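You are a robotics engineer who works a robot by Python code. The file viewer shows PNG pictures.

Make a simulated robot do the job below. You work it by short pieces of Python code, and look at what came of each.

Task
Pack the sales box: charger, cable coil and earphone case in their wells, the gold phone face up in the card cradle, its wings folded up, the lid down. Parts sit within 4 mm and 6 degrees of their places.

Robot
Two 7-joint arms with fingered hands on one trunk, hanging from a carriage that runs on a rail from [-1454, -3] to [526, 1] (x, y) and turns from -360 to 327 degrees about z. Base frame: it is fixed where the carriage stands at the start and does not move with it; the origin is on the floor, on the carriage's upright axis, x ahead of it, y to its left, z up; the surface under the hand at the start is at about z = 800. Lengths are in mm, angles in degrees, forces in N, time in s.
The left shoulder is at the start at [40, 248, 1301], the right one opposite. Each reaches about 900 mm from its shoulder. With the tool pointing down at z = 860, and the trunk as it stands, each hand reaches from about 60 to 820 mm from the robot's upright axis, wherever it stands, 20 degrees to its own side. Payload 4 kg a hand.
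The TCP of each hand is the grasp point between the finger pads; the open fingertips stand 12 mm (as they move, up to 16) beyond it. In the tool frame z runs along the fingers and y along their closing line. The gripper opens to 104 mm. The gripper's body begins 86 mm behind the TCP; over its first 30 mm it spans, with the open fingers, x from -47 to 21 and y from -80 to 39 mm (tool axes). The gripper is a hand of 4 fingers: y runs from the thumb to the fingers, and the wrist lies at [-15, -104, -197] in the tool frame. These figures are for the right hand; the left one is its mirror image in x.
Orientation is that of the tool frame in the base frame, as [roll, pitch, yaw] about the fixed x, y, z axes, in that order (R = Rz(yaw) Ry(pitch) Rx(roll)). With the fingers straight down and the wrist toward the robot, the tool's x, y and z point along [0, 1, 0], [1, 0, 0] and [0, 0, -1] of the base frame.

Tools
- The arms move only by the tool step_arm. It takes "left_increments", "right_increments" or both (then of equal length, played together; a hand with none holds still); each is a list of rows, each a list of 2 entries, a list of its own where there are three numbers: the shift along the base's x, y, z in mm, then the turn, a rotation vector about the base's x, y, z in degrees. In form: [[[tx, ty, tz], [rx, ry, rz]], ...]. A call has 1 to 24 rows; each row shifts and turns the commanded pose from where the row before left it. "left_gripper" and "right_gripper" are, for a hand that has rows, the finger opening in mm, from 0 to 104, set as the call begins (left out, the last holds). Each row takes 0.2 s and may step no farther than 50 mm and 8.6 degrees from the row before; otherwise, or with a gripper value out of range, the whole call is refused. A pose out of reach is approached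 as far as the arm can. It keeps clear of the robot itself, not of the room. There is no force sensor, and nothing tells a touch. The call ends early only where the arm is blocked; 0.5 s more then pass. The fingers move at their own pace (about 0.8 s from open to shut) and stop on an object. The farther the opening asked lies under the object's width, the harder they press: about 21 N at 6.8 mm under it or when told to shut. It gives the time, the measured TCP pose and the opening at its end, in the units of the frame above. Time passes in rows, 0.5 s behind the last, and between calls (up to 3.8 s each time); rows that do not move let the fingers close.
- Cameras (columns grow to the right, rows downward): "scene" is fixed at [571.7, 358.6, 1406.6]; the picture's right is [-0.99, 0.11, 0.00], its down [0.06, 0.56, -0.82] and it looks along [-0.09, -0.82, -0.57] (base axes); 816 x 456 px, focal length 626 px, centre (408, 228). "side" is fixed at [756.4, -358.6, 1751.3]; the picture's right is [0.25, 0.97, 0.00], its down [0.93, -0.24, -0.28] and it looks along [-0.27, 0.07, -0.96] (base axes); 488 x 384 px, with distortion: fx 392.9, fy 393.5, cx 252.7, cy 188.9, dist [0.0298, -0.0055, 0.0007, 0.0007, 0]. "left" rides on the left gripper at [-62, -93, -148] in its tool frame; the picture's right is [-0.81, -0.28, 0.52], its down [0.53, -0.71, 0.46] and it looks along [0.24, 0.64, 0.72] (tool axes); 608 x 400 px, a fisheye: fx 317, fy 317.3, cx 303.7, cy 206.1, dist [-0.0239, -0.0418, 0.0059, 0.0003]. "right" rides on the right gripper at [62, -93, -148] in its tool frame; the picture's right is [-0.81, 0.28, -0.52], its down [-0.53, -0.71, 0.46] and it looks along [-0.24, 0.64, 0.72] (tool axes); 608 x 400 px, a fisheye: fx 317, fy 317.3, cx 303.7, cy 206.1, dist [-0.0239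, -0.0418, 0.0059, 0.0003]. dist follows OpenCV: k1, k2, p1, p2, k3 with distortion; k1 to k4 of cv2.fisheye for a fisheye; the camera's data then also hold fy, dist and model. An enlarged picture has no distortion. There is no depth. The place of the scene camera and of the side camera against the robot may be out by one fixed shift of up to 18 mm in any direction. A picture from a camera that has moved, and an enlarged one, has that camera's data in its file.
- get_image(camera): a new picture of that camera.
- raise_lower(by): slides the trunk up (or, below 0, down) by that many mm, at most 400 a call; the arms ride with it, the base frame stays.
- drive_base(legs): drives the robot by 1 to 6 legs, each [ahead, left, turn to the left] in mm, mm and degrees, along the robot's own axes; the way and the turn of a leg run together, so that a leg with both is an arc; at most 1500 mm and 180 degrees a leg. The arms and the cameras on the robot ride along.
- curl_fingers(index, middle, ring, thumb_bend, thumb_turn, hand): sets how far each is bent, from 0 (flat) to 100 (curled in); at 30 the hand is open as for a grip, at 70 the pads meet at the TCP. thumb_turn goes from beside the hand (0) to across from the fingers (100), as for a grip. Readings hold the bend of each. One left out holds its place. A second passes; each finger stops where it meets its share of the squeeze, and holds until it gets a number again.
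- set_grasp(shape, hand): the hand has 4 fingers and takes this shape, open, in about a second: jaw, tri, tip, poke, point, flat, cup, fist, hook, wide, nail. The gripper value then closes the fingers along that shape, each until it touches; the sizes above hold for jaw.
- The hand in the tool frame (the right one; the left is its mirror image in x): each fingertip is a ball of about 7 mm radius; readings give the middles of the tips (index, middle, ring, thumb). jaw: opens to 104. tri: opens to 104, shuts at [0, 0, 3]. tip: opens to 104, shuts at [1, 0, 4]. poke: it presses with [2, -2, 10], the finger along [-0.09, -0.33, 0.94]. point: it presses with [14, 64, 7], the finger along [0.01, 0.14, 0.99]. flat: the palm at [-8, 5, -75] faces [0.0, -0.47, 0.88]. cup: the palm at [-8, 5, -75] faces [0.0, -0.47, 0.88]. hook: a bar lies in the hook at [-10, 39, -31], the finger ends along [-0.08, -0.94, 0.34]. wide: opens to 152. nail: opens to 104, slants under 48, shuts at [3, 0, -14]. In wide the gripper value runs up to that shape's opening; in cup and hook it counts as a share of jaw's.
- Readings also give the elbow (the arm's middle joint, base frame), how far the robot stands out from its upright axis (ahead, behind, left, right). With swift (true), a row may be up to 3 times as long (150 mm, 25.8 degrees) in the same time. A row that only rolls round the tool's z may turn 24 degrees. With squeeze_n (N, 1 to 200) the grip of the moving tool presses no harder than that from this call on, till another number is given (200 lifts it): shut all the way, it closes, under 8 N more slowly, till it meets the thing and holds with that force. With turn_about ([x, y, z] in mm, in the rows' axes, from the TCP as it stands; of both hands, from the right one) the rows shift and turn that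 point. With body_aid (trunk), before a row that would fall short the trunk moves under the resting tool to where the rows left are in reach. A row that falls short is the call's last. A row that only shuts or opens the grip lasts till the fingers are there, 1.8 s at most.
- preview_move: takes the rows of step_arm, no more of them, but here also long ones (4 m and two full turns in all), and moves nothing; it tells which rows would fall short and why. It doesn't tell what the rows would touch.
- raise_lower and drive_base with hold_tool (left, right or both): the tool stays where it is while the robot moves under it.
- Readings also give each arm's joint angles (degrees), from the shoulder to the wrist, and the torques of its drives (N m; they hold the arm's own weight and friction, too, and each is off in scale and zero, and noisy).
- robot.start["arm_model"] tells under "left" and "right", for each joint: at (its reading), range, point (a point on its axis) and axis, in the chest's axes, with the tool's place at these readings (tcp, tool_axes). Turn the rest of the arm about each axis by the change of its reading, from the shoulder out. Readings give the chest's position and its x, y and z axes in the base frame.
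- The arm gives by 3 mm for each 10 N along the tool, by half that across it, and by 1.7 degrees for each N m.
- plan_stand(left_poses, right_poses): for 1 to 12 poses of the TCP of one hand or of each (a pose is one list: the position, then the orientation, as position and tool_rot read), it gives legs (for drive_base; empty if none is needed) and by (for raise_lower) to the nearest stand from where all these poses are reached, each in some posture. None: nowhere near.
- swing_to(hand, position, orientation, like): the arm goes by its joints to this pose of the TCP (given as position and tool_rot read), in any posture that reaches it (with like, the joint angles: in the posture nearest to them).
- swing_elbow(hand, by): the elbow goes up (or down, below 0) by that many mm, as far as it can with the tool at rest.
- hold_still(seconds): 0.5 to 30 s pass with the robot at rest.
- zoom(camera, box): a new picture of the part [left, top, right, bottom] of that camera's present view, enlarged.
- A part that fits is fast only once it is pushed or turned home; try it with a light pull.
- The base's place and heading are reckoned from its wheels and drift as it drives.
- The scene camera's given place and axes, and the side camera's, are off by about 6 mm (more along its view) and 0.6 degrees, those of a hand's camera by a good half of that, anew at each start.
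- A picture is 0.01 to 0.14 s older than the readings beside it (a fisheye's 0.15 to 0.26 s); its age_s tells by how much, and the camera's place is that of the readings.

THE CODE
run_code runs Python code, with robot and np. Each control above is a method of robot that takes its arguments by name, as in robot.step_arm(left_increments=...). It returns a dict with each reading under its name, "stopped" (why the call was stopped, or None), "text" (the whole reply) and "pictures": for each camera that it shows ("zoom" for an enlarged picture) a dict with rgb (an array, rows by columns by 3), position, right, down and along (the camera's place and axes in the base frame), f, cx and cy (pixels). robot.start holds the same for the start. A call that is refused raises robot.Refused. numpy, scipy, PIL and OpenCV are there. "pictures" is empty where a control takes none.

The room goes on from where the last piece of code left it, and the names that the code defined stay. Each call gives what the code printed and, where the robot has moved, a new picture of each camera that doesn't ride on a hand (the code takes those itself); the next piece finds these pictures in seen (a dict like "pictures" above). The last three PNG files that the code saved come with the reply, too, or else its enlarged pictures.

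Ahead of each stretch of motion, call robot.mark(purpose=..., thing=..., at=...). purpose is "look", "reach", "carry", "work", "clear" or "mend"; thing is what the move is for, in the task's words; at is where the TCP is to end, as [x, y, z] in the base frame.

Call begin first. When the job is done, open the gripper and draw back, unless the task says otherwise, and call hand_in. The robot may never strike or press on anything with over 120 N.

Request:
begin()

```text
The code runs in /workdir/runs/start0.
time_s: 0.0
left_position: [388.8, -30.0, 1046.5]
left_tool_rot: [-180.0, -0.1, 90.0]
left_opening: 103.7
left_shape: jaw
left_bend: [30.0, 30.0, 30.0, 30.0, 97.0]
left_fingertips: [[-6.5, 57.7, 4.5], [11.1, 58.9, 3.8], [27.5, 59.9, -0.4], [-0.3, -59.3, 1.7]]
left_joint angles: [12.3, -8.0, -47.5, 125.8, -25.1, -111.9, 33.4]
left_joint torques: [6.21, -5.52, 1.23, 5.87, -0.29, 0.55, 0.2]
left_elbow: [128.5, 181.1, 993.8]
right_position: [372.4, -439.5, 1088.2]
right_tool_rot: [-180.0, -0.1, 90.0]
right_opening: 103.9
right_shape: jaw
right_bend: [30.0, 30.0, 30.0, 30.0, 97.0]
right_fingertips: [[6.3, 57.8, 3.0], [-11.1, 58.6, 3.9], [-28.0, 59.1, 0.2], [-0.3, -59.0, 2.7]]
right_joint angles: [5.6, 144.1, -40.1, 136.9, 41.0, -4.0, 87.4]
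right_joint torques: [4.52, 9.35, 3.88, -4.05, -0.03, 0.05, 0.03]
right_elbow: [39.0, -456.7, 1554.5]
trunk travel left (down, up): [-423.0, 340.0]
robot x, y, heading: [1.4, -0.2, -0.1]
stands out: [464.0, 94.0, 312.0, 533.0]
chest position: [0.2, -0.3, 1301.2]
chest axes: [[1.0, 0.0, 0.0], [0.0, 1.0, 0.0], [0.0, 0.0, 1.0]]
at 0 s; pictures: scene, side
```

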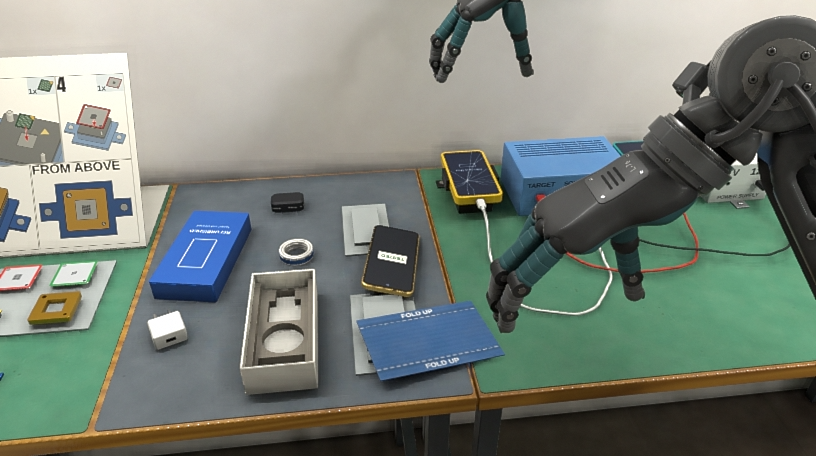

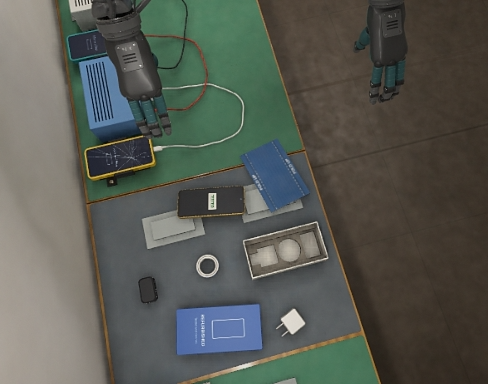

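```python
print(robot.start.keys())
print(robot.start['arm_model'])
for k,v in robot.start['pictures'].items():
    print(k,{a:b for a,b in v.items() if a!='rgb'})
from PIL import Image
def save(p,name):
    Image.fromarray(np.asarray(p['rgb']).astype(np.uint8)).save(name)
z1=robot.zoom(camera='scene',box=[130,170,530,410])
print(z1['text'])
p=z1['pictures']['zoom'];print({a:b for a,b in p.items() if a!='rgb'},p['rgb'].shape)
save(p,'z1.png')
z2=robot.zoom(camera='side',box=[120,130,350,370])
p=z2['pictures']['zoom'];print({a:b for a,b in p.items() if a!='rgb'},p['rgb'].shape)
save(p,'z2.png')
```

```text
dict_keys(['stopped', 'text', 'time_s', 'left_position', 'left_tool_rot', 'left_opening', 'left_shape', 'left_bend', 'left_fingertips', 'left_joint angles', 'left_joint torques', 'left_elbow', 'right_position', 'right_tool_rot', 'right_opening', 'right_shape', 'right_bend', 'right_fingertips', 'right_joint angles', 'right_joint torques', 'right_elbow', 'trunk travel left (down, up)', 'robot x, y, heading', 'stands out', 'chest position', 'chest axes', 'pictures', 'arm_model'])
{'left': {'at': [12.31, -8.0, -47.52, 125.81, -25.09, -111.92, 33.41], 'range': [[-66.0, 170.0], [-23.0, 147.0], [-147.0, 147.0], [2.0, 144.0], [-164.0, 164.0], [-115.0, 115.0], [-172.0, 172.0]], 'point': [[40.0, 176.5, 0.0], [40.0, 248.3, 0.0], [60.6, 234.7, -94.2], [128.1, 180.6, -306.4], [189.2, 106.6, -240.2], [283.3, -15.5, -57.5], [316.4, -15.5, -101.4]], 'axis': [[0.0, -1.0, 0.0], [0.977, 0.0, 0.2132], [-0.2112, 0.1392, 0.9675], [-0.7406, -0.6688, -0.0654], [-0.3938, 0.5108, -0.7642], [-0.4397, -0.8348, -0.3313], [-0.6018, 0.0, 0.7986]], 'slides': [False, False, False, False, False, False, False], 'tcp': [387.7, -30.5, -254.7], 'tool_axes': [[0.0, 1.0, 0.0], [1.0, 0.0, 0.0], [0.0, 0.0, -1.0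]]}, 'right': {'at': [5.59, 144.15, -40.14, 136.87, 40.99, -3.97, 87.41], 'range': [[-66.0, 170.0], [-23.0, 147.0], [-147.0, 147.0], [2.0, 144.0], [-164.0, 164.0], [-115.0, 115.0], [-172.0, 172.0]], 'point': [[40.0, -176.5, 0.0], [40.0, -248.3, 0.0], [32.3, -305.3, 78.5], [38.9, -454.4, 252.5], [123.0, -470.5, 173.3], [267.1, -453.8, -16.7], [300.2, -453.7, -60.6]], 'axis': [[0.0, -1.0, 0.0], [-0.9953, 0.0, -0.0973], [-0.0789, -0.5857, 0.8067], [0.5981, 0.6196, 0.5084], [0.6029, 0.0701, -0.7947], [0.7978, -0.0451, 0.6012], [0.6019, 0.0009, -0.7986]], 'slides': [False, False, False, False, False, False, False], 'tcp': [371.5, -438.6, -213.9], 'tool_axes': [[-0.0006, 1.0, 0.0007], [1.0, 0.0006, 0.0001], [0.0001, 0.0007, -1.0]]}}
scene {'position': array([ 571.7,  358.6, 1406.6]), 'right': array([-0.9936,  0.1134,  0.    ]), 'down': array([ 0.0645,  0.565 , -0.8226]), 'along': array([-0.0933, -0.8173, -0.5687]), 'f': 626.4, 'cx': 408.0, 'cy': 228.0, 'age_s': 0.098}
right {'position': array([ 278.1, -376.3, 1234.7]), 'right': array([ 0.276 , -0.8104,  0.5169]), 'down': array([-0.713 , -0.5332, -0.4553]), 'along': array([ 0.6446, -0.2429, -0.725 ]), 'f': 317.0, 'cx': 303.7, 'cy': 206.1, 'fy': 317.3, 'dist': array([-0.0239, -0.0418,  0.0059,  0.0003]), 'model': 'fisheye', 'age_s': 0.26}
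left {'position': array([ 294.4,  -92.3, 1193.3]), 'right': array([-0.2732, -0.811 , -0.5174]), 'down': array([-0.7147,  0.5311, -0.4551]), 'along': array([ 0.6438,  0.2455, -0.7247]), 'f': 317.0, 'cx': 303.7, 'cy': 206.1, 'fy': 317.3, 'dist': array([-0.0239, -0.0418,  0.0059,  0.0003]), 'model': 'fisheye', 'age_s': 0.204}
side {'position': array([ 756.4, -358.6, 1751.3]), 'right': array([0.2486, 0.9686, 0.    ]), 'down': array([ 0.9296, -0.2386, -0.2809]), 'along': array([-0.2721,  0.0698, -0.9597]), 'f': 392.9, 'cx': 252.7, 'cy': 188.9, 'fy': 393.5, 'dist': array([ 0.0298, -0.0055,  0.0007,  0.0007,  0.    ]), 'model': 'radial', 'age_s': 0.083}
1.90 times; it has an f, cx and cy of its own
{'position': array([ 571.7,  358.6, 1406.6]), 'right': array([-0.9936,  0.1134,  0.    ]), 'down': array([ 0.0645,  0.565 , -0.8226]), 'along': array([-0.0933, -0.8173, -0.5687]), 'f': 1190.2, 'cx': 556.2, 'cy': 110.2, 'age_s': 0.098} (456, 816, 3)
{'position': array([ 756.4, -358.6, 1751.3]), 'right': array([0.2486, 0.9686, 0.    ]), 'down': array([ 0.9296, -0.2386, -0.2809]), 'along': array([-0.2721,  0.0698, -0.9597]), 'f': 635.0, 'cx': 272.4, 'cy': 94.9, 'age_s': 0.083} (385, 488, 3)
at 0 s; pictures: z1.png, z2.png
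```

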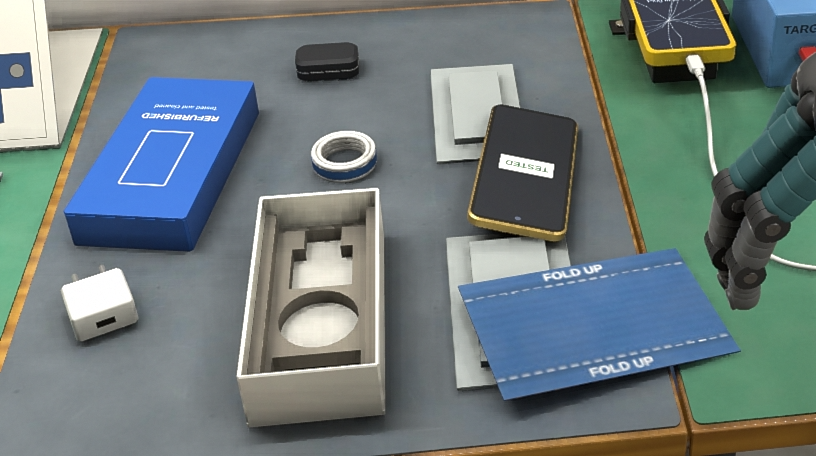

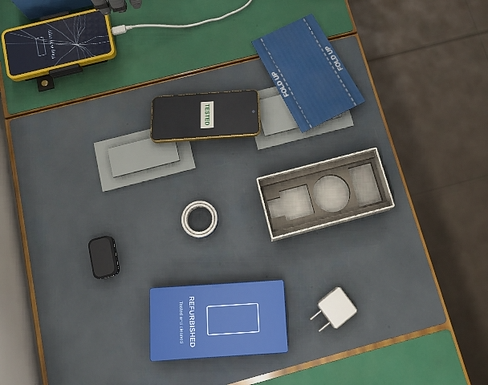

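```python
import cv2, pickle
P={}
def Z(cam,box,name):
    r=robot.zoom(camera=cam,box=box); p=r['pictures']['zoom']; P[name]=p; save(p,name+'.png'); return p
def G(cam,name):
    r=robot.get_image(camera=cam); p=r['pictures'][cam]; P[name]=p; save(p,name+'.png'); return p
Z('scene',[190,255,370,400],'sc_box')
Z('side',[238,212,338,290],'sd_box')
Z('scene',[330,200,520,390],'sc_ph')
```

```text
at 0 s; pictures: sc_box.png, sd_box.png, sc_ph.png
```

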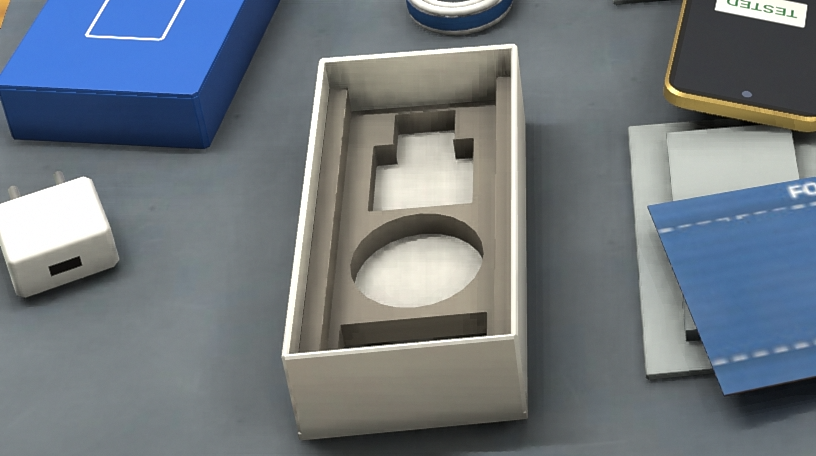

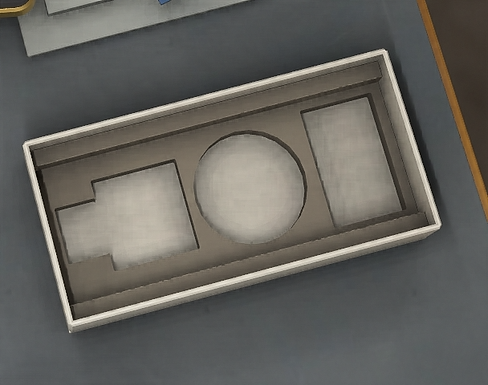

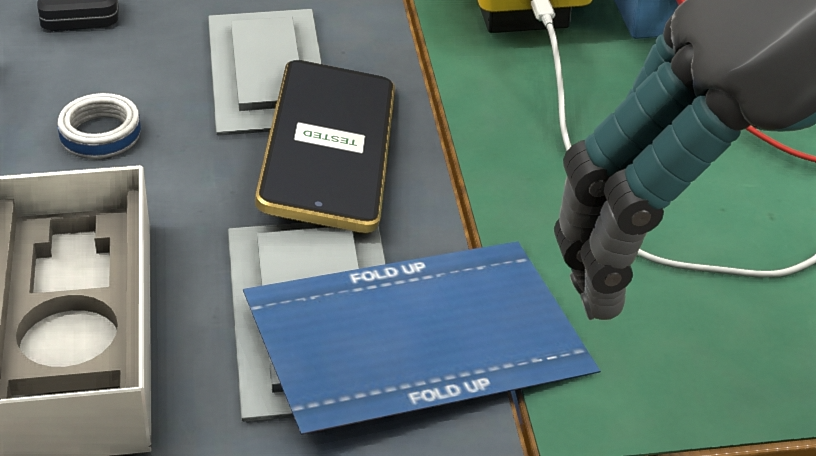

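```python
G('left','L0');G('right','R0')
Z('side',[170,130,320,240],'sd_ph')
```

```text
at 0 s; pictures: L0.png, R0.png, sd_ph.png
```

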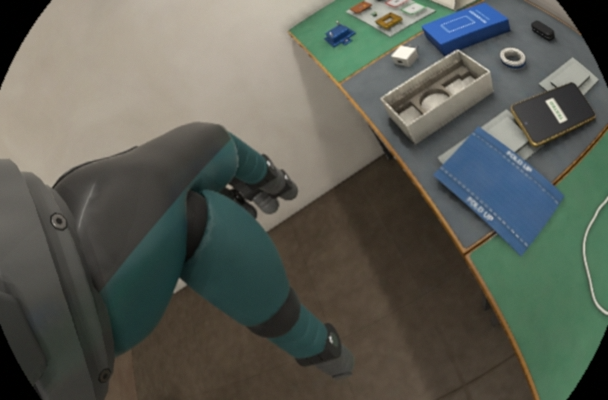

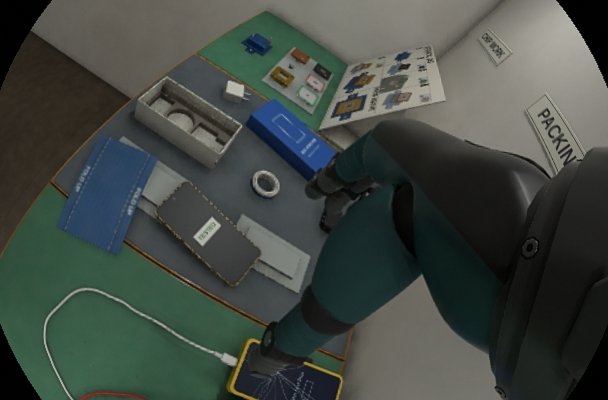

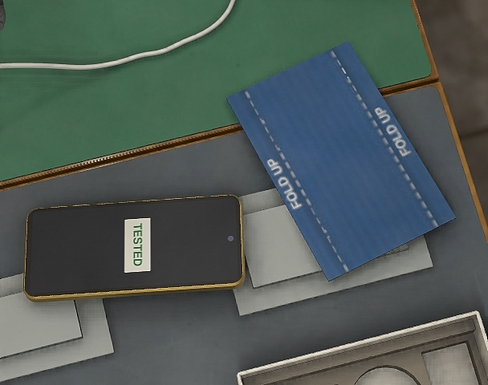

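```python
def ray(p,uv):
    u,v=uv
    fy=p.get('fy',p['f'])
    x=(u-p['cx'])/p['f']; y=(v-p['cy'])/fy
    m=p.get('model')
    if m=='fisheye':
        q=cv2.fisheye.undistortPoints(np.array([[[x,y]]],float),np.eye(3),np.array(p['dist'],float))[0,0]; x,y=q
    elif m=='radial':
        q=cv2.undistortPoints(np.array([[[x,y]]],float),np.eye(3),np.array(p['dist'],float))[0,0]; x,y=q
    d=np.array(p['right'])*x+np.array(p['down'])*y+np.array(p['along'])
    return np.array(p['position'],float),d/np.linalg.norm(d)
def onz(p,uv,z):
    o,d=ray(p,uv); return o+d*(z-o[2])/d[2]
def proj(p,X):
    X=np.atleast_2d(np.array(X,float))-np.array(p['position'])
    c=np.stack([X@p['right'],X@p['down'],X@p['along']],1)
    x=c[:,0]/c[:,2]; y=c[:,1]/c[:,2]
    m=p.get('model')
    if m=='fisheye':
        r=np.hypot(c[:,0],c[:,1]); th=np.arctan2(r,c[:,2]); k=p['dist']
        td=th*(1+k[0]*th**2+k[1]*th**4+k[2]*th**6+k[3]*th**8)
        x=td*c[:,0]/np.maximum(r,1e-9); y=td*c[:,1]/np.maximum(r,1e-9)
    elif m=='radial':
        k=p['dist']; r2=x*x+y*y; s=1+k[0]*r2+k[1]*r2**2+k[4]*r2**3
        x,y=x*s+2*k[2]*x*y+k[3]*(r2+2*x*x), y*s+k[2]*(r2+2*y*y)+2*k[3]*x*y
    return np.stack([p['cx']+p['f']*x,p['cy']+p.get('fy',p['f'])*y],1)
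def tri(*obs):
    A=np.zeros((3,3));b=np.zeros(3);rs=[]
    for p,uv in obs:
        if isinstance(p,str): p=P[p]
        o,d=ray(p,uv); M=np.eye(3)-np.outer(d,d); A+=M;b+=M@o;rs.append((o,d))
    X=np.linalg.solve(A,b)
    return X.round(1),[round(float(np.linalg.norm(np.cross(X-o,d))),1) for o,d in rs]
np.set_printoptions(suppress=True,precision=2,linewidth=150)
print('box rim')
for a,b in [((321,59),(69,328)),((516,45),(24,144)),((517,336),(386,50)),((284,356),(440,227))]:
    print(tri(('sc_box',a),('sd_box',b)))
print('card')
for a,b in [((243,289),(330,281)),((520,242),(227,97)),((600,372),(348,41)),((302,433),(456,218))]:
    print(tri(('sc_ph',a),('sd_ph',b)))
print('phone cam dot',tri(('sc_ph',(318,204)),('sd_ph',(231,238))))
print('label',[tri(('sc_ph',a),('sd_ph',b)) for a,b in [((297,121),(125,272)),((366,133),(124,219)),((363,153),(150,218)),((294,141),(151,271))]])
print('plate near',[tri(('sc_ph',a),('sd_ph',b)) for a,b in [((229,228),(239,315)),((241,418),(432,266))]])
Z('left',[370,30,608,260],'L0z');Z('right',[40,60,330,310],'R0z')
```

```text
box rim
(array([ 706.8, -345.5,  856.9]), [3.4, 3.4])
(array([ 620.7, -345.1,  857.6]), [3.6, 3.6])
(array([ 619.4, -168.6,  857.5]), [3.0, 3.0])
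(array([ 705. , -168.5,  857.2]), [3.1, 3.1])
card
(array([ 566.8, -262. ,  831.7]), [3.6, 3.6])
(array([ 402. , -300.2,  816.8]), [3.7, 3.7])
(array([ 378.8, -195.7,  813.3]), [4.0, 4.0])
(array([ 542.5, -157.6,  828.2]), [3.3, 3.3])
phone cam dot (array([ 518.9, -325. ,  836.5]), [4.2, 4.2])
label [(array([ 525.1, -406.4,  837.9]), [4.3, 4.3]), (array([ 482.5, -398.8,  830.2]), [3.7, 3.7]), (array([ 486.5, -379.8,  829.2]), [3.8, 3.8]), (array([ 528.5, -387.8,  836.3]), [4.2, 4.2])]
plate near [(array([ 572.2, -332.6,  816.4]), [4.1, 4.1]), (array([ 571.8, -182.9,  815.4]), [4.1, 4.1])]
at 0 s; pictures: L0z.png, R0z.png
```

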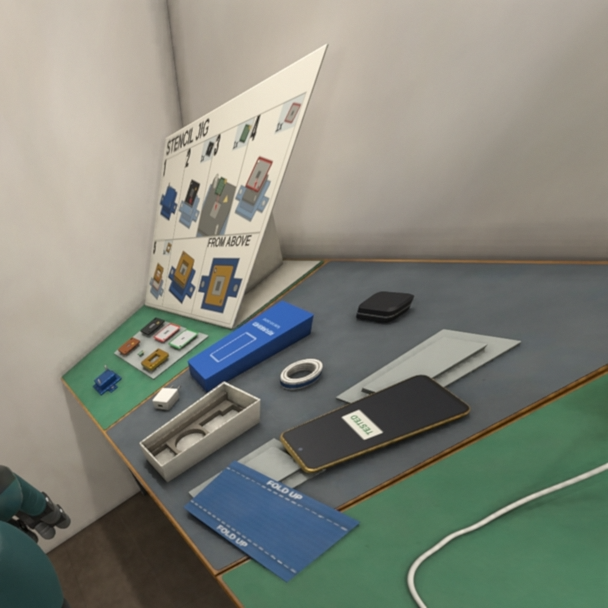

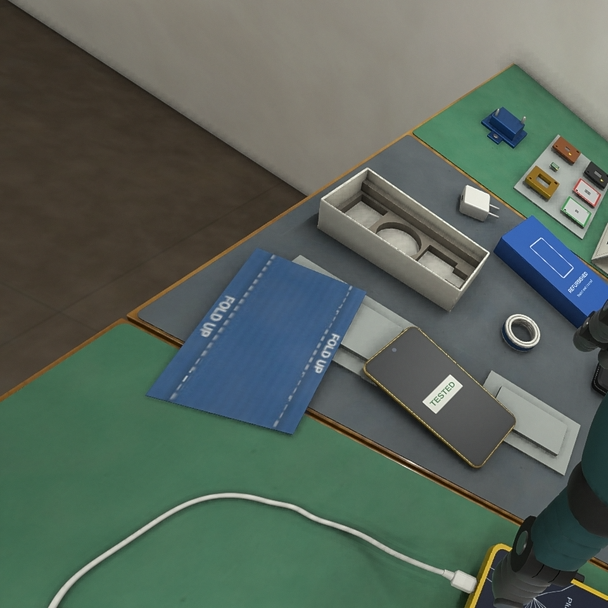

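```python
Z('scene',[335,195,435,305],'sc_ph2')
Z('left',[500,50,608,155],'L_ph')
Z('right',[140,160,320,310],'R_ph')
for k in ['sc_ph2','L_ph','R_ph']: print({a:b for a,b in P[k].items() if a!='rgb'},P[k]['rgb'].shape)
```

```text
{'position': array([ 571.7,  358.6, 1406.6]), 'right': array([-0.99,  0.11,  0.  ]), 'down': array([ 0.06,  0.56, -0.82]), 'along': array([-0.09, -0.82, -0.57]), 'f': 2596.8, 'cx': 503.3, 'cy': 136.8, 'age_s': 0.098} (456, 816, 3)
{'position': array([ 294.4,  -92.3, 1193.3]), 'right': array([-0.27, -0.81, -0.52]), 'down': array([-0.71,  0.53, -0.46]), 'along': array([ 0.64,  0.25, -0.72]), 'f': 311.3, 'cx': -59.8, 'cy': 667.5, 'age_s': 0.204} (608, 608, 3)
{'position': array([ 278.1, -376.3, 1234.7]), 'right': array([ 0.28, -0.81,  0.52]), 'down': array([-0.71, -0.53, -0.46]), 'along': array([ 0.64, -0.24, -0.72]), 'f': 924.5, 'cx': 558.2, 'cy': 202.2, 'age_s': 0.26} (608, 608, 3)
at 0 s; pictures: sc_ph2.png, L_ph.png, R_ph.png
```

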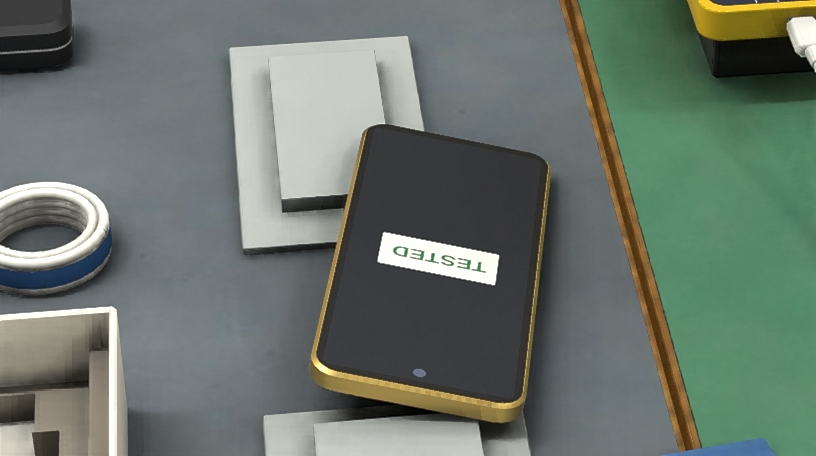

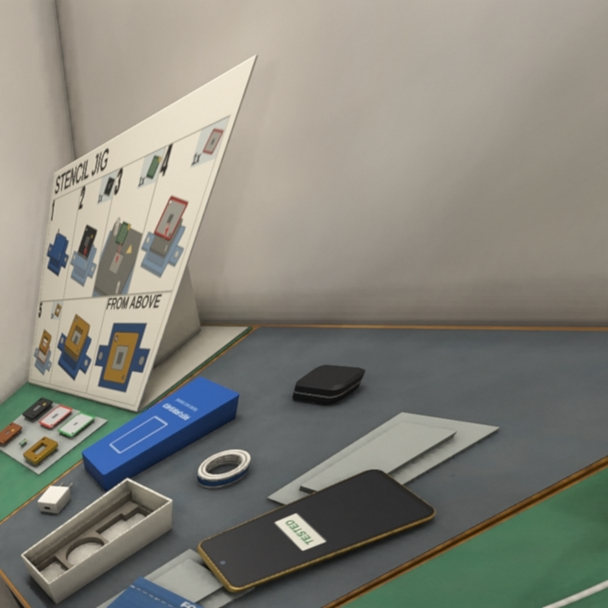

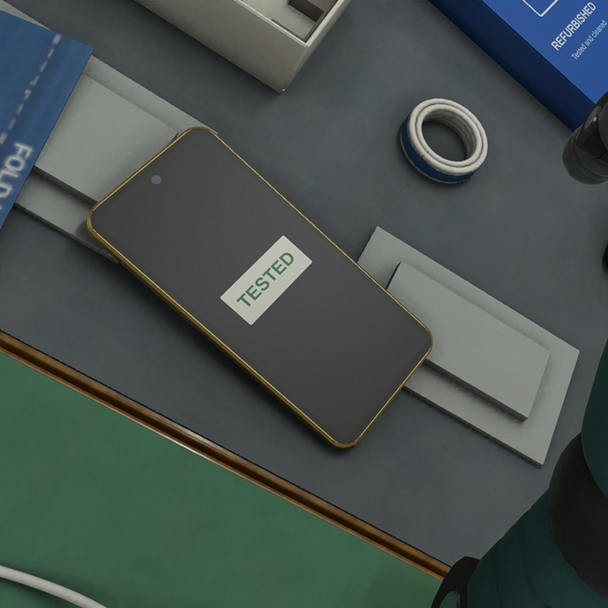

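```python
Z('left',[375,40,505,150],'L_box')
Z('right',[125,65,255,175],'R_box')
Z('left',[425,105,575,260],'L_card')
```

```text
at 0 s; pictures: L_box.png, R_box.png, L_card.png
```

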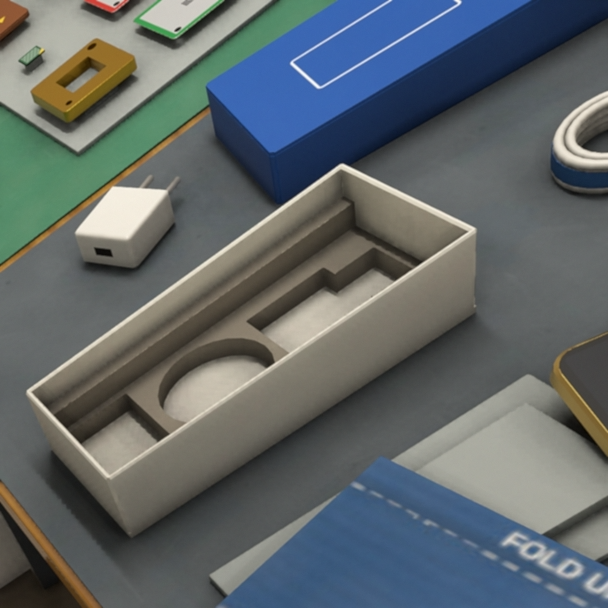

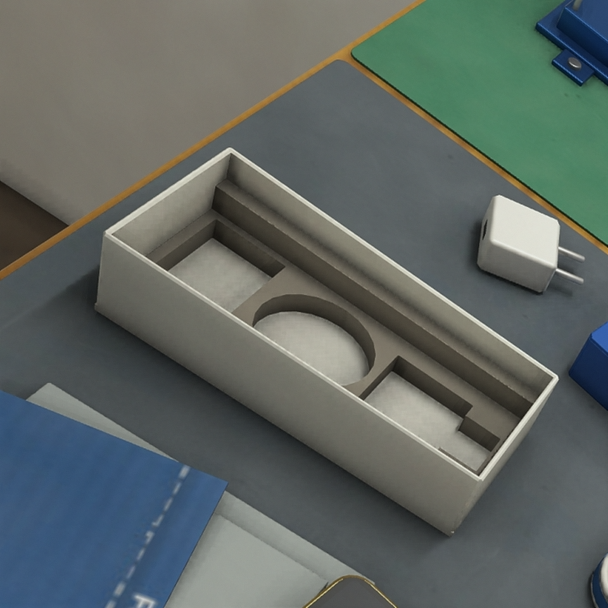

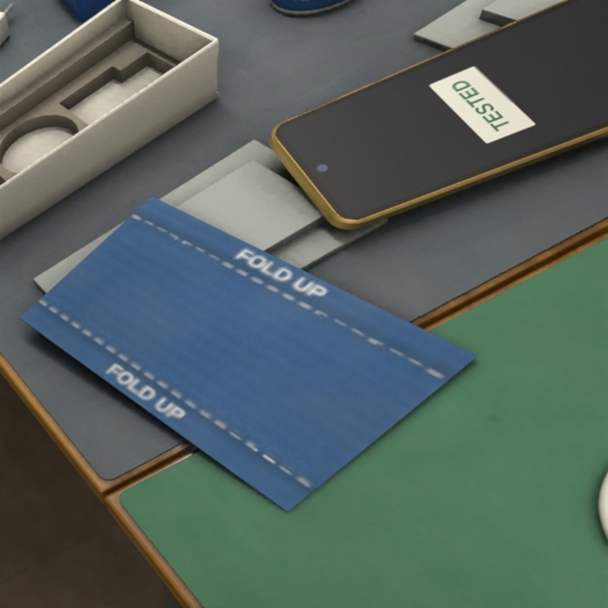

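```python
Z('scene',[135,300,205,360],'sc_ch')
Z('side',[255,292,330,350],'sd_ch')
Z('side',[165,285,275,365],'sd_lid')
```

```text
at 0 s; pictures: sc_ch.png, sd_ch.png, sd_lid.png
```

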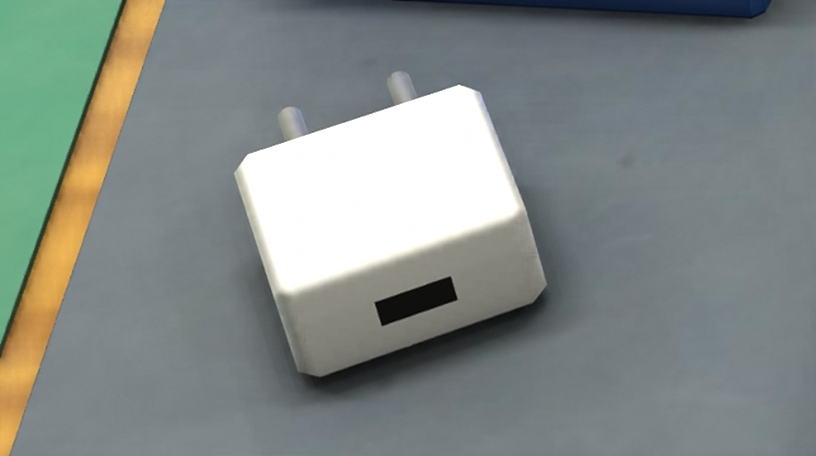

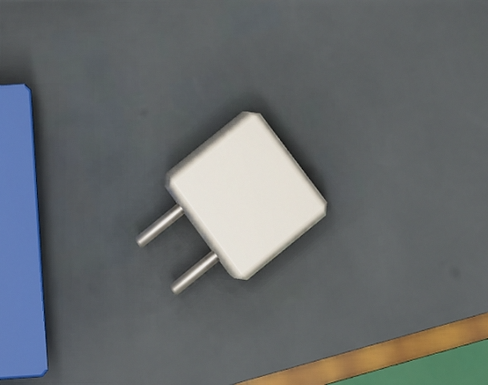

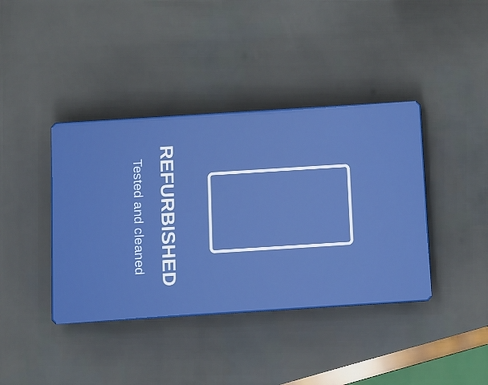

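```python
Z('scene',[130,200,280,310],'sc_lid')
Z('scene',[250,185,340,272],'sc_coil')
Z('side',[130,240,230,315],'sd_coil')
```

```text
at 0 s; pictures: sc_lid.png, sc_coil.png, sd_coil.png
```

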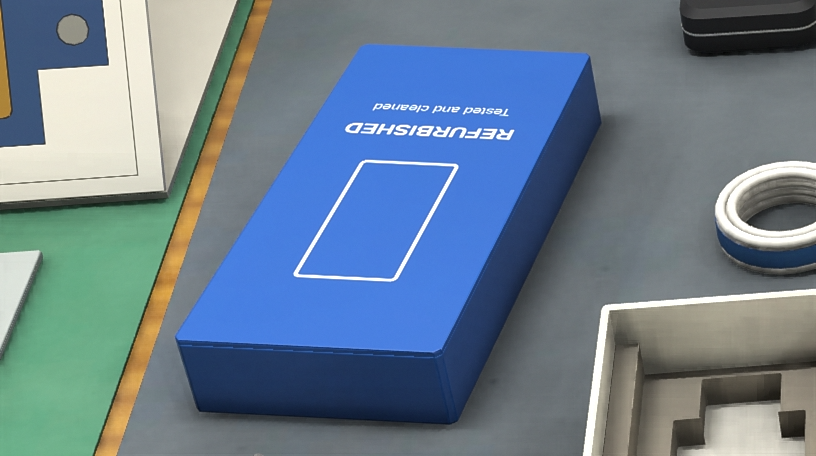

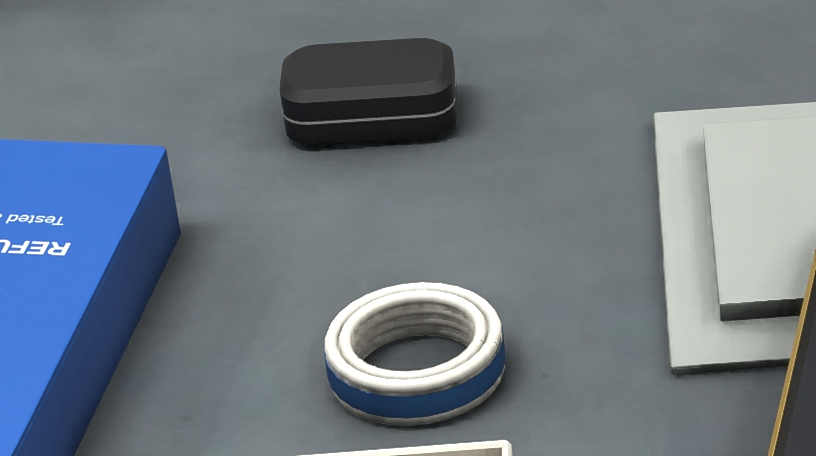

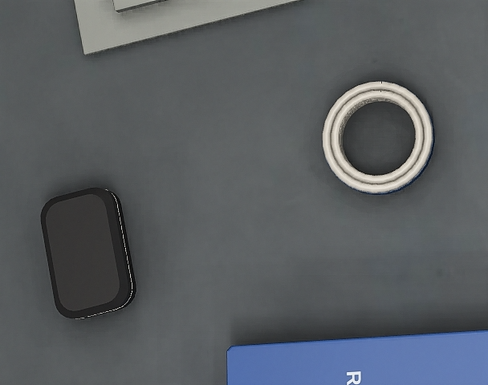

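```python
Z('scene',[420,20,556,96],'sc_rf')
Z('scene',[470,240,660,345],'sc_lf')
Z('side',[340,30,430,110],'sd_lf')
from scipy.spatial.transform import Rotation as Rot
def RT(rpy): return Rot.from_euler('xyz',rpy,degrees=True).as_matrix()
def tips(r,h): return np.array(r[h+'_position'])+np.array(r[h+'_fingertips'])@RT(r[h+'_tool_rot']).T
s=robot.start
print(tips(s,'left'),tips(s,'right'))
print(proj(P['sc_rf'],tips(s,'right')),proj(P['sc_lf'],tips(s,'left')),proj(P['sd_lf'],tips(s,'left')))
```

```text
[[ 446.5   -36.49 1041.99]
 [ 447.7   -18.89 1042.72]
 [ 448.7    -2.5  1046.95]
 [ 329.5   -30.3  1044.8 ]] [[ 430.2  -433.19 1085.21]
 [ 431.   -450.59 1084.28]
 [ 431.5  -467.5  1087.95]
 [ 313.4  -439.8  1085.5 ]]
[[154.48 391.56]
 [138.48 366.72]
 [125.22 324.36]
 [654.6  357.34]] [[128.82 291.67]
 [144.1  349.4 ]
 [161.42 392.57]
 [701.8  257.7 ]] [[175.38 363.85]
 [217.15 356.01]
 [258.76 344.23]
 [101.04 119.65]]
at 0 s; pictures: sc_rf.png, sc_lf.png, sd_lf.png
```

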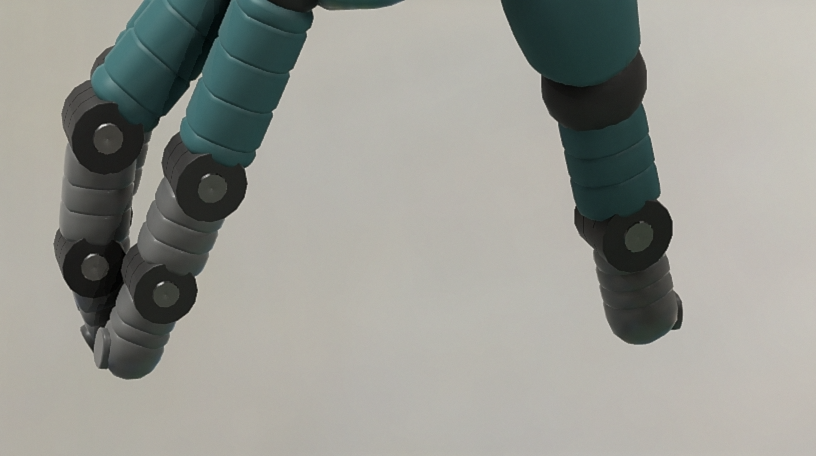

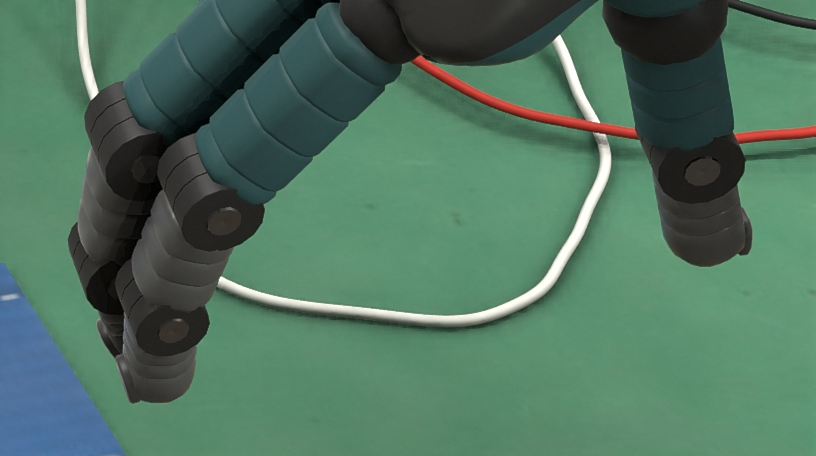

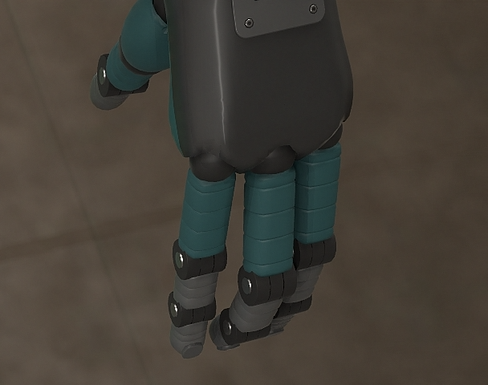

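```python
from scipy.optimize import least_squares
def camof(n):
    return {'sc':'scene','sd':'side'}.get(n[:2], 'left' if n[0]=='L' else 'right')
OBS={
'A':[('sc_box',(320,58)),('sd_box',(69,325)),('R_box',(558,377)),('L_box',(342,163))],
'B':[('sc_box',(517,44)),('sd_box',(23,143)),('R_box',(482,481)),('L_box',(477,230))],
'C':[('sc_box',(518,337)),('sd_box',(386,49)),('R_box',(104,232)),('L_box',(108,479))],
'D':[('sc_box',(283,357)),('sd_box',(441,228)),('R_box',(230,148)),('L_box',(26,393))],
'c1':[('sc_ph',(243,289)),('sd_ph',(330,281)),('L_card',(152,197)),('R_box',(227,482)),('R_ph',(93,48))],
'c2':[('sc_ph',(520,242)),('sd_ph',(227,97)),('L_card',(476,357)),('R0z',(293,434))],
'c3':[('sc_ph',(600,372)),('sd_ph',(348,41)),('L_card',(289,511)),('R0z',(146,395))],
'c4':[('sc_ph',(302,433)),('sd_ph',(456,218)),('L_card',(21,317)),('R0z',(258,249))],
'l1':[('sc_ph2',(383,233)),('R_ph',(313,261)),('L_card',(474,66)),('sd_ph',(125,272))],
'l2':[('sc_ph2',(499,254)),('R_ph',(251,324)),('L_card',(534,124)),('sd_ph',(124,219))],
'l3':[('sc_ph2',(495,285)),('R_ph',(220,298)),('L_card',(487,143)),('sd_ph',(150,218))],
'l4':[('sc_ph2',(377,262)),('R_ph',(283,236)),('L_card',(429,85)),('sd_ph',(151,271))],
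'dot':[('sc_ph2',(419,373)),('R_ph',(156,180)),('L_card',(322,168)),('sd_ph',(231,238))],
'f1':[('sc_ph2',(229,48)),('R_ph',(579,351)),('sd_coil',(84,53))],
'f2':[('sc_ph2',(408,36)),('R_ph',(541,463)),('L_ph',(499,427))],
'f3':[('sc_ph2',(243,249)),('R_ph',(378,226)),('L_card',(414,35)),('sd_ph',(114,352))],
'n1':[('sc_ph',(229,228)),('sd_ph',(239,314)),('L_card',(254,140)),('L_box',(530,375))],
'n2':[('sc_ph',(241,417)),('sd_ph',(432,265)),('L_card',(34,279)),('L_box',(210,575)),('R_box',(49,383))],
'lidr1':[('sc_lid',(293,277)),('sd_lid',(353,244)),('L_box',(291,63))],
'lidr2':[('sc_lid',(396,281)),('sd_lid',(350,164)),('L_box',(320,88))],
'pr1':[('sc_ch',(289,114)),('sd_ch',(176,290)),('R_box',(582,259)),('L_box',(150,177))],
'pr2':[('sc_ch',(398,78)),('sd_ch',(141,242)),('R_box',(581,281)),('L_box',(177,179))],
}
tl,tr=tips(s,'left'),tips(s,'right')
KN=[('sc_rf',(133,352),tr[0]),('sc_rf',(640,313),tr[3]),('sc_lf',(703,232),tl[3]),('sc_lf',(162,371),tl[2]),('sd_lf',(107,93),tl[3]),('sd_lf',(187,340),tl[0])]
CAMS=['scene','side','left','right']
def corr(p,cam,x):
    i=CAMS.index(cam); dp=x[6*i:6*i+3]; dr=x[6*i+3:6*i+6]
    q=dict(p); B=np.stack([p['right'],p['down'],p['along']],1)
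    U,_,Vt=np.linalg.svd(B);B=U@Vt
    q['position']=np.array(p['position'])+B@dp+(x[24:27] if i<2 else 0)
    B2=B@Rot.from_rotvec(np.radians(dr)).as_matrix()
    q['right'],q['down'],q['along']=B2.T
    return q
def BA(OBS,KN,verbose=True):
    names=list(OBS)
    X0=np.concatenate([np.zeros(27)]+[tri(*OBS[n])[0] for n in names])
    def res(x,show=False):
        r=[];C={}
        def g(n):
            if n not in C: C[n]=corr(P[n],camof(n),x)
            return C[n]
        for j,n in enumerate(names):
            X=x[27+3*j:30+3*j]; e=[]
            for pn,uv in OBS[n]:
                q=g(pn); d=proj(q,X)[0]-uv; r+=list(d/1.2); e.append((pn,d.round(1).tolist()))
            if show: print(n,X.round(1),e)
        for pn,uv,X in KN:
            q=g(pn); d=proj(q,X)[0]-uv; sg=1.5*q['f']/np.linalg.norm(X-q['position']); r+=list(d/sg)
            if show: print(pn,(d/sg*1.5).round(1))
        for i in range(4):
            k=1 if i<2 else 0.55
            r+=list(x[6*i:6*i+3]/(np.array([3.5,3.5,6])*k))+list(x[6*i+3:6*i+6]/(0.4*k))
        r+=list(x[24:27]/9)
        return np.array(r)
    o=least_squares(res,X0,loss='soft_l1',f_scale=2)
    if verbose: res(o.x,True); print(o.x[:24].reshape(4,6),o.x[24:27],o.cost)
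    return o.x[:27],{n:o.x[27+3*j:30+3*j] for j,n in enumerate(names)}
CX,PT=BA(OBS,KN)
def C(n):
    return corr(P[n],camof(n),CX)
```

```text
A [ 705.8 -346.2  848.9] [('sc_box', [1.0, 0.0]), ('sd_box', [1.3, 0.6]), ('R_box', [1.0, -0.0]), ('L_box', [0.3, 0.1])]
B [ 620.  -346.6  848.1] [('sc_box', [-1.0, 0.1]), ('sd_box', [0.4, -0.3]), ('R_box', [-0.8, 0.7]), ('L_box', [0.3, -0.7])]
C [ 619.6 -170.4  847.9] [('sc_box', [-0.9, -0.6]), ('sd_box', [0.2, -0.2]), ('R_box', [-0.6, 0.7]), ('L_box', [-0.1, 0.2])]
D [ 705.7 -170.4  847.7] [('sc_box', [0.2, 0.9]), ('sd_box', [0.4, -0.4]), ('R_box', [0.2, -0.0]), ('L_box', [0.5, -1.4])]
c1 [ 566.5 -263.9  820.5] [('sc_ph', [0.6, 0.5]), ('sd_ph', [-0.7, -0.3]), ('L_card', [-0.4, -0.1]), ('R_box', [0.3, 0.1]), ('R_ph', [0.1, -0.4])]
c2 [ 402.2 -301.   805.2] [('sc_ph', [-1.1, -0.1]), ('sd_ph', [-0.1, -0.3]), ('L_card', [0.1, 0.1]), ('R0z', [-0.8, 0.3])]
c3 [ 378.9 -196.9  801.7] [('sc_ph', [0.1, -0.8]), ('sd_ph', [-0.3, -0.1]), ('L_card', [-1.0, 0.3]), ('R0z', [0.3, 1.0])]
c4 [ 543.1 -159.9  817.2] [('sc_ph', [-0.3, -0.1]), ('sd_ph', [-0.7, 0.1]), ('L_card', [0.0, 0.4]), ('R0z', [-0.4, -0.6])]
l1 [ 524.2 -407.8  825. ] [('sc_ph2', [0.1, -0.6]), ('R_ph', [-0.4, 0.3]), ('L_card', [-0.5, 0.2]), ('sd_ph', [-0.5, 0.5])]
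l2 [ 482.5 -398.7  817.8] [('sc_ph2', [-0.3, 0.4]), ('R_ph', [-0.0, -0.1]), ('L_card', [0.8, -0.2]), ('sd_ph', [1.1, -0.0])]
l3 [ 486.1 -380.5  818.1] [('sc_ph2', [-0.1, 0.0]), ('R_ph', [0.3, -0.0]), ('L_card', [-0.1, 0.2]), ('sd_ph', [0.0, -0.5])]
l4 [ 527.9 -389.2  825.8] [('sc_ph2', [0.3, 0.2]), ('R_ph', [0.5, -0.6]), ('L_card', [-0.1, 0.3]), ('sd_ph', [-0.6, -0.2])]
dot [ 518.5 -326.2  825.2] [('sc_ph2', [0.5, 0.2]), ('R_ph', [0.4, -0.4]), ('L_card', [-0.1, -0.0]), ('sd_ph', [-0.2, 0.3])]
f1 [ 576.  -568.5  806.4] [('sc_ph2', [0.5, 0.0]), ('R_ph', [0.0, -0.3]), ('sd_coil', [-0.0, 0.4])]
f2 [ 500.8 -567.   807.3] [('sc_ph2', [0.1, 0.0]), ('R_ph', [0.1, -0.2]), ('L_ph', [0.1, 0.2])]
f3 [ 575.9 -429.5  805.5] [('sc_ph2', [-0.1, 0.3]), ('R_ph', [-1.0, 0.2]), ('L_card', [0.2, -1.0]), ('sd_ph', [-0.1, 0.3])]
n1 [ 571.8 -333.3  805.8] [('sc_ph', [0.7, 0.5]), ('sd_ph', [0.7, 0.7]), ('L_card', [1.1, 0.1]), ('L_box', [-0.5, -0.5])]
n2 [ 571.9 -184.4  805.6] [('sc_ph', [2.0, 0.1]), ('sd_ph', [0.8, 1.0]), ('L_card', [-0.1, -0.3]), ('L_box', [-0.2, -0.2]), ('R_box', [0.4, 0.1])]
lidr1 [ 818.4 -392.9  834.9] [('sc_lid', [0.1, -0.3]), ('sd_lid', [-0.5, 0.1]), ('L_box', [-0.6, 0.4])]
lidr2 [ 782.2 -385.4  835.7] [('sc_lid', [-0.2, -0.7]), ('sd_lid', [-0.6, -0.1]), ('L_box', [-0.6, 1.1])]
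pr1 [ 839.  -313.5  815.9] [('sc_ch', [-0.4, -0.0]), ('sd_ch', [-0.3, -0.5]), ('R_box', [0.0, -0.5]), ('L_box', [0.6, 0.6])]
pr2 [ 821.4 -320.8  815.8] [('sc_ch', [-0.2, 0.1]), ('sd_ch', [-0.2, -0.2]), ('R_box', [-0.1, -0.4]), ('L_box', [0.5, 0.1])]
sc_rf [0.2 0.1]
sc_rf [-0.6  0.8]
sc_lf [-0.4 -0.6]
sc_lf [-0.8 -0.5]
sd_lf [ 0.9 -0.2]
sd_lf [-0.8  0.2]
[[ 0.38 -1.88  0.66 -0.3   0.33  0.3 ]
 [ 0.94  1.11  7.3  -0.14  0.09  0.03]
 [-0.62 -1.1   3.   -0.09  0.09  0.35]
 [ 1.39  0.17  3.57  0.28  0.26 -0.26]] [ 1.   -2.51 -6.92] 22.66609300367645
at 0 s; pictures: none, as the robot has not moved
```

```python
def T(*obs): return tri(*[(C(n),uv) for n,uv in obs])
print('box bottom',T(('sc_box',(527,418)),('R_box',(96,309)),('L_box',(131,537))), T(('R_box',(451,536)),('L_box',(476,308))))
# charger well top corners
print('cw x+ y+',T(('sc_box',(368,211)),('sd_box',(199,248)),('R_box',(397,355)),('L_box',(246,322))))
print('cw x- y+',T(('sc_box',(472,202)),('sd_box',(176,160))))
print('cw x+ y-',T(('sc_box',(373,146)),('sd_box',(114,270)),('R_box',(472,404)),('L_box',(323,268))))
print('cw x- y-',T(('sc_box',(473,138)),('sd_box',(92,181))))
print('slot x+ end',T(('sc_box',(395,114)),('sd_box',(68,265)),('L_box',(375,247))))
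print('slot x- end',T(('sc_box',(455,110)),('sd_box',(55,208))))
print('slot x+ start',T(('sc_box',(394,145)),('sd_box',(110,254)),('R_box',(463,418)),('L_box',(336,274))))
print('case x+ y-',T(('sc_box',(341,325)),('sd_box',(332,228)),('R_box',(286,266)),('L_box',(128,394))))
print('case x- y-',T(('sc_box',(487,312)),('sd_box',(301,112))))
print('case x+ y+',T(('sd_box',(405,211)),('R_box',(216,220))))
print('well floor',T(('R_box',(392,370)),('sc_box',(375,208))),T(('R_box',(214,238)),('sd_box',(400,210))))
Z('side',[240,222,300,282],'sd_b1');Z('side',[275,217,335,277],'sd_b2');Z('scene',[240,262,330,362],'sc_b1')
```

```text
box bottom (array([ 619.8, -170.3,  802.5]), [0.2, 0.2, 0.2]) (array([ 619.5, -346.9,  804.8]), [0.4, 0.4])
cw x+ y+ (array([ 684.7, -277.4,  818.5]), [0.3, 0.5, 0.5, 0.3])
cw x- y+ (array([ 641.5, -277.5,  818.8]), [0.3, 0.3])
cw x+ y- (array([ 684.9, -318.8,  819. ]), [0.4, 0.7, 0.6, 0.4])
cw x- y- (array([ 641.5, -318.9,  818.9]), [0.0, 0.0])
slot x+ end (array([ 676.7, -339.9,  818.4]), [0.2, 0.2, 0.2])
slot x- end (array([ 649.7, -339.1,  818.9]), [0.2, 0.2])
slot x+ start (array([ 676.2, -319.4,  817.8]), [0.2, 0.5, 0.9, 0.6])
case x+ y- (array([ 691.5, -213.6,  818.2]), [0.4, 0.7, 0.9, 0.5])
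case x- y- (array([ 634.2, -213. ,  818.3]), [0.2, 0.2])
case x+ y+ (array([ 692. , -177.8,  817.6]), [0.5, 0.5])
well floor (array([ 680.6, -280. ,  815.4]), [2.6, 2.6]) (array([ 690.5, -178.7,  808.3]), [0.0, 0.0])
at 0 s; pictures: sd_b1.png, sd_b2.png, sc_b1.png
```

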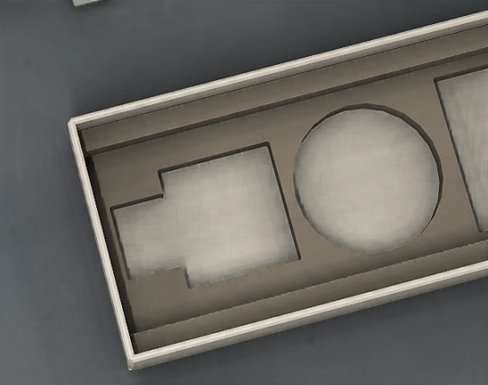

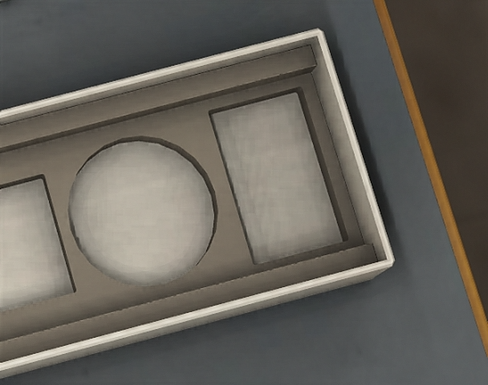

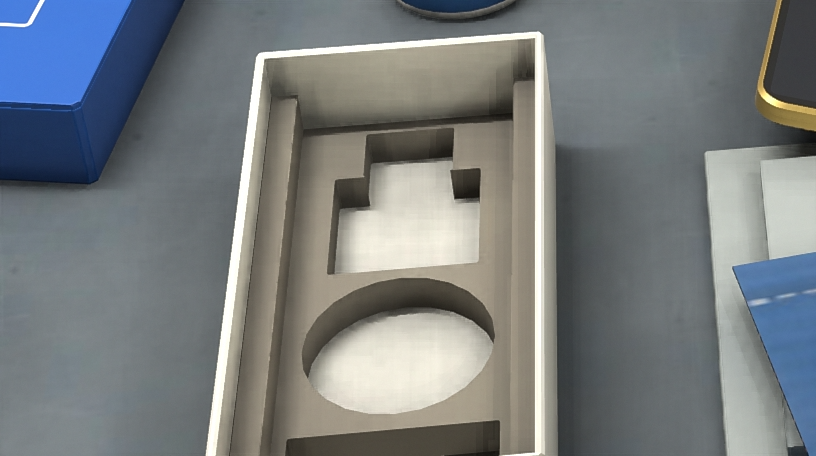

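```python
def ortho(n,z,x0,x1,y0,y1,sc=5,grid=10,plane=None,gain=1):
    q=C(n) if isinstance(n,str) else n
    xs=np.arange(x0,x1,1/sc); ys=np.arange(y1,y0,-1/sc)
    XX,YY=np.meshgrid(xs,ys); ZZ=np.full_like(XX,z) if plane is None else plane(XX,YY)
    uv=proj(q,np.stack([XX.ravel(),YY.ravel(),ZZ.ravel()],1)).astype(np.float32)
    im=cv2.remap(np.asarray(q['rgb']).astype(np.uint8),uv[:,0].reshape(XX.shape),uv[:,1].reshape(XX.shape),cv2.INTER_CUBIC)
    im=np.clip(im*float(gain),0,255).astype(np.uint8)
    ov=im.copy()
    for x in range(int(np.ceil(x0/grid)*grid),int(x1),grid):
        c=int(round((x-x0)*sc)); cv2.line(ov,(c,0),(c,im.shape[0]),(255,0,0),1)
    for y in range(int(np.ceil(y0/grid)*grid),int(y1),grid):
        c=int(round((y1-y)*sc)); cv2.line(ov,(0,c),(im.shape[1],c),(255,0,0),1)
    im=cv2.addWeighted(im,0.72,ov,0.28,0)
    for x in range(int(np.ceil(x0/grid/2)*grid*2),int(x1),grid*2):
        cv2.putText(im,str(x),(int((x-x0)*sc)-12,12),0,0.4,(255,255,0),1)
    for y in range(int(np.ceil(y0/grid/2)*grid*2),int(y1),grid*2):
        cv2.putText(im,str(y),(0,int((y1-y)*sc)+4),0,0.4,(255,255,0),1)
    return im
def out(ims,name):
    if not isinstance(ims,list): ims=[ims]
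    h=max(i.shape[0] for i in ims)
    Image.fromarray(np.concatenate([np.pad(i,((0,h-i.shape[0]),(0,4),(0,0))) for i in ims],1)).save(name)
print('ledge',T(('sc_b1',(297,97)),('sd_b1',(132,335)),('L_box',(353,202))),T(('sc_b1',(513,82)),('sd_b1',(86,154))),T(('sd_b2',(371,243)),('R_box',(216,188))))
print('floor',T(('sc_b1',(370,163)),('sd_b1',(128,279))), T(('sc_b1',(454,157)),('sd_b1',(115,209))))
print('wall depth', onz(C('sc_b1'),(453,128),818.5), [onz(C('sc_b1'),(453,157),z) for z in (804,805,806,807)])
out([ortho('sd_box',818.5,610,715,-355,-160,4),ortho('sc_box',818.5,610,715,-355,-160,4),ortho('sd_box',848,610,715,-355,-160,4)],'o1.png')
out([ortho('sd_ch',827,775,860,-335,-245,5),ortho('sc_ch',827,775,860,-335,-245,5)],'o2.png')
out([ortho('sd_coil',818,620,730,-640,-420,4),ortho('sc_coil',818,620,730,-640,-420,4)],'o3.png')
```

```text
ledge (array([ 696.3, -343.4,  832.7]), [0.2, 0.2, 0.3]) (array([ 630.6, -343.3,  831.7]), [0.2, 0.2]) (array([ 695.4, -172.7,  831.5]), [0.0, 0.0])
floor (array([ 676. , -339. ,  807.5]), [1.0, 1.0]) (array([ 650.2, -337.4,  808.5]), [0.6, 0.6])
wall depth [ 650.09 -339.35  818.5 ] [array([ 651.67, -342.49,  804.  ]), array([ 651.53, -341.32,  805.  ]), array([ 651.4 , -340.16,  806.  ]), array([ 651.27, -338.99,  807.  ])]
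at 0 s; pictures: o1.png, o2.png, o3.png
```

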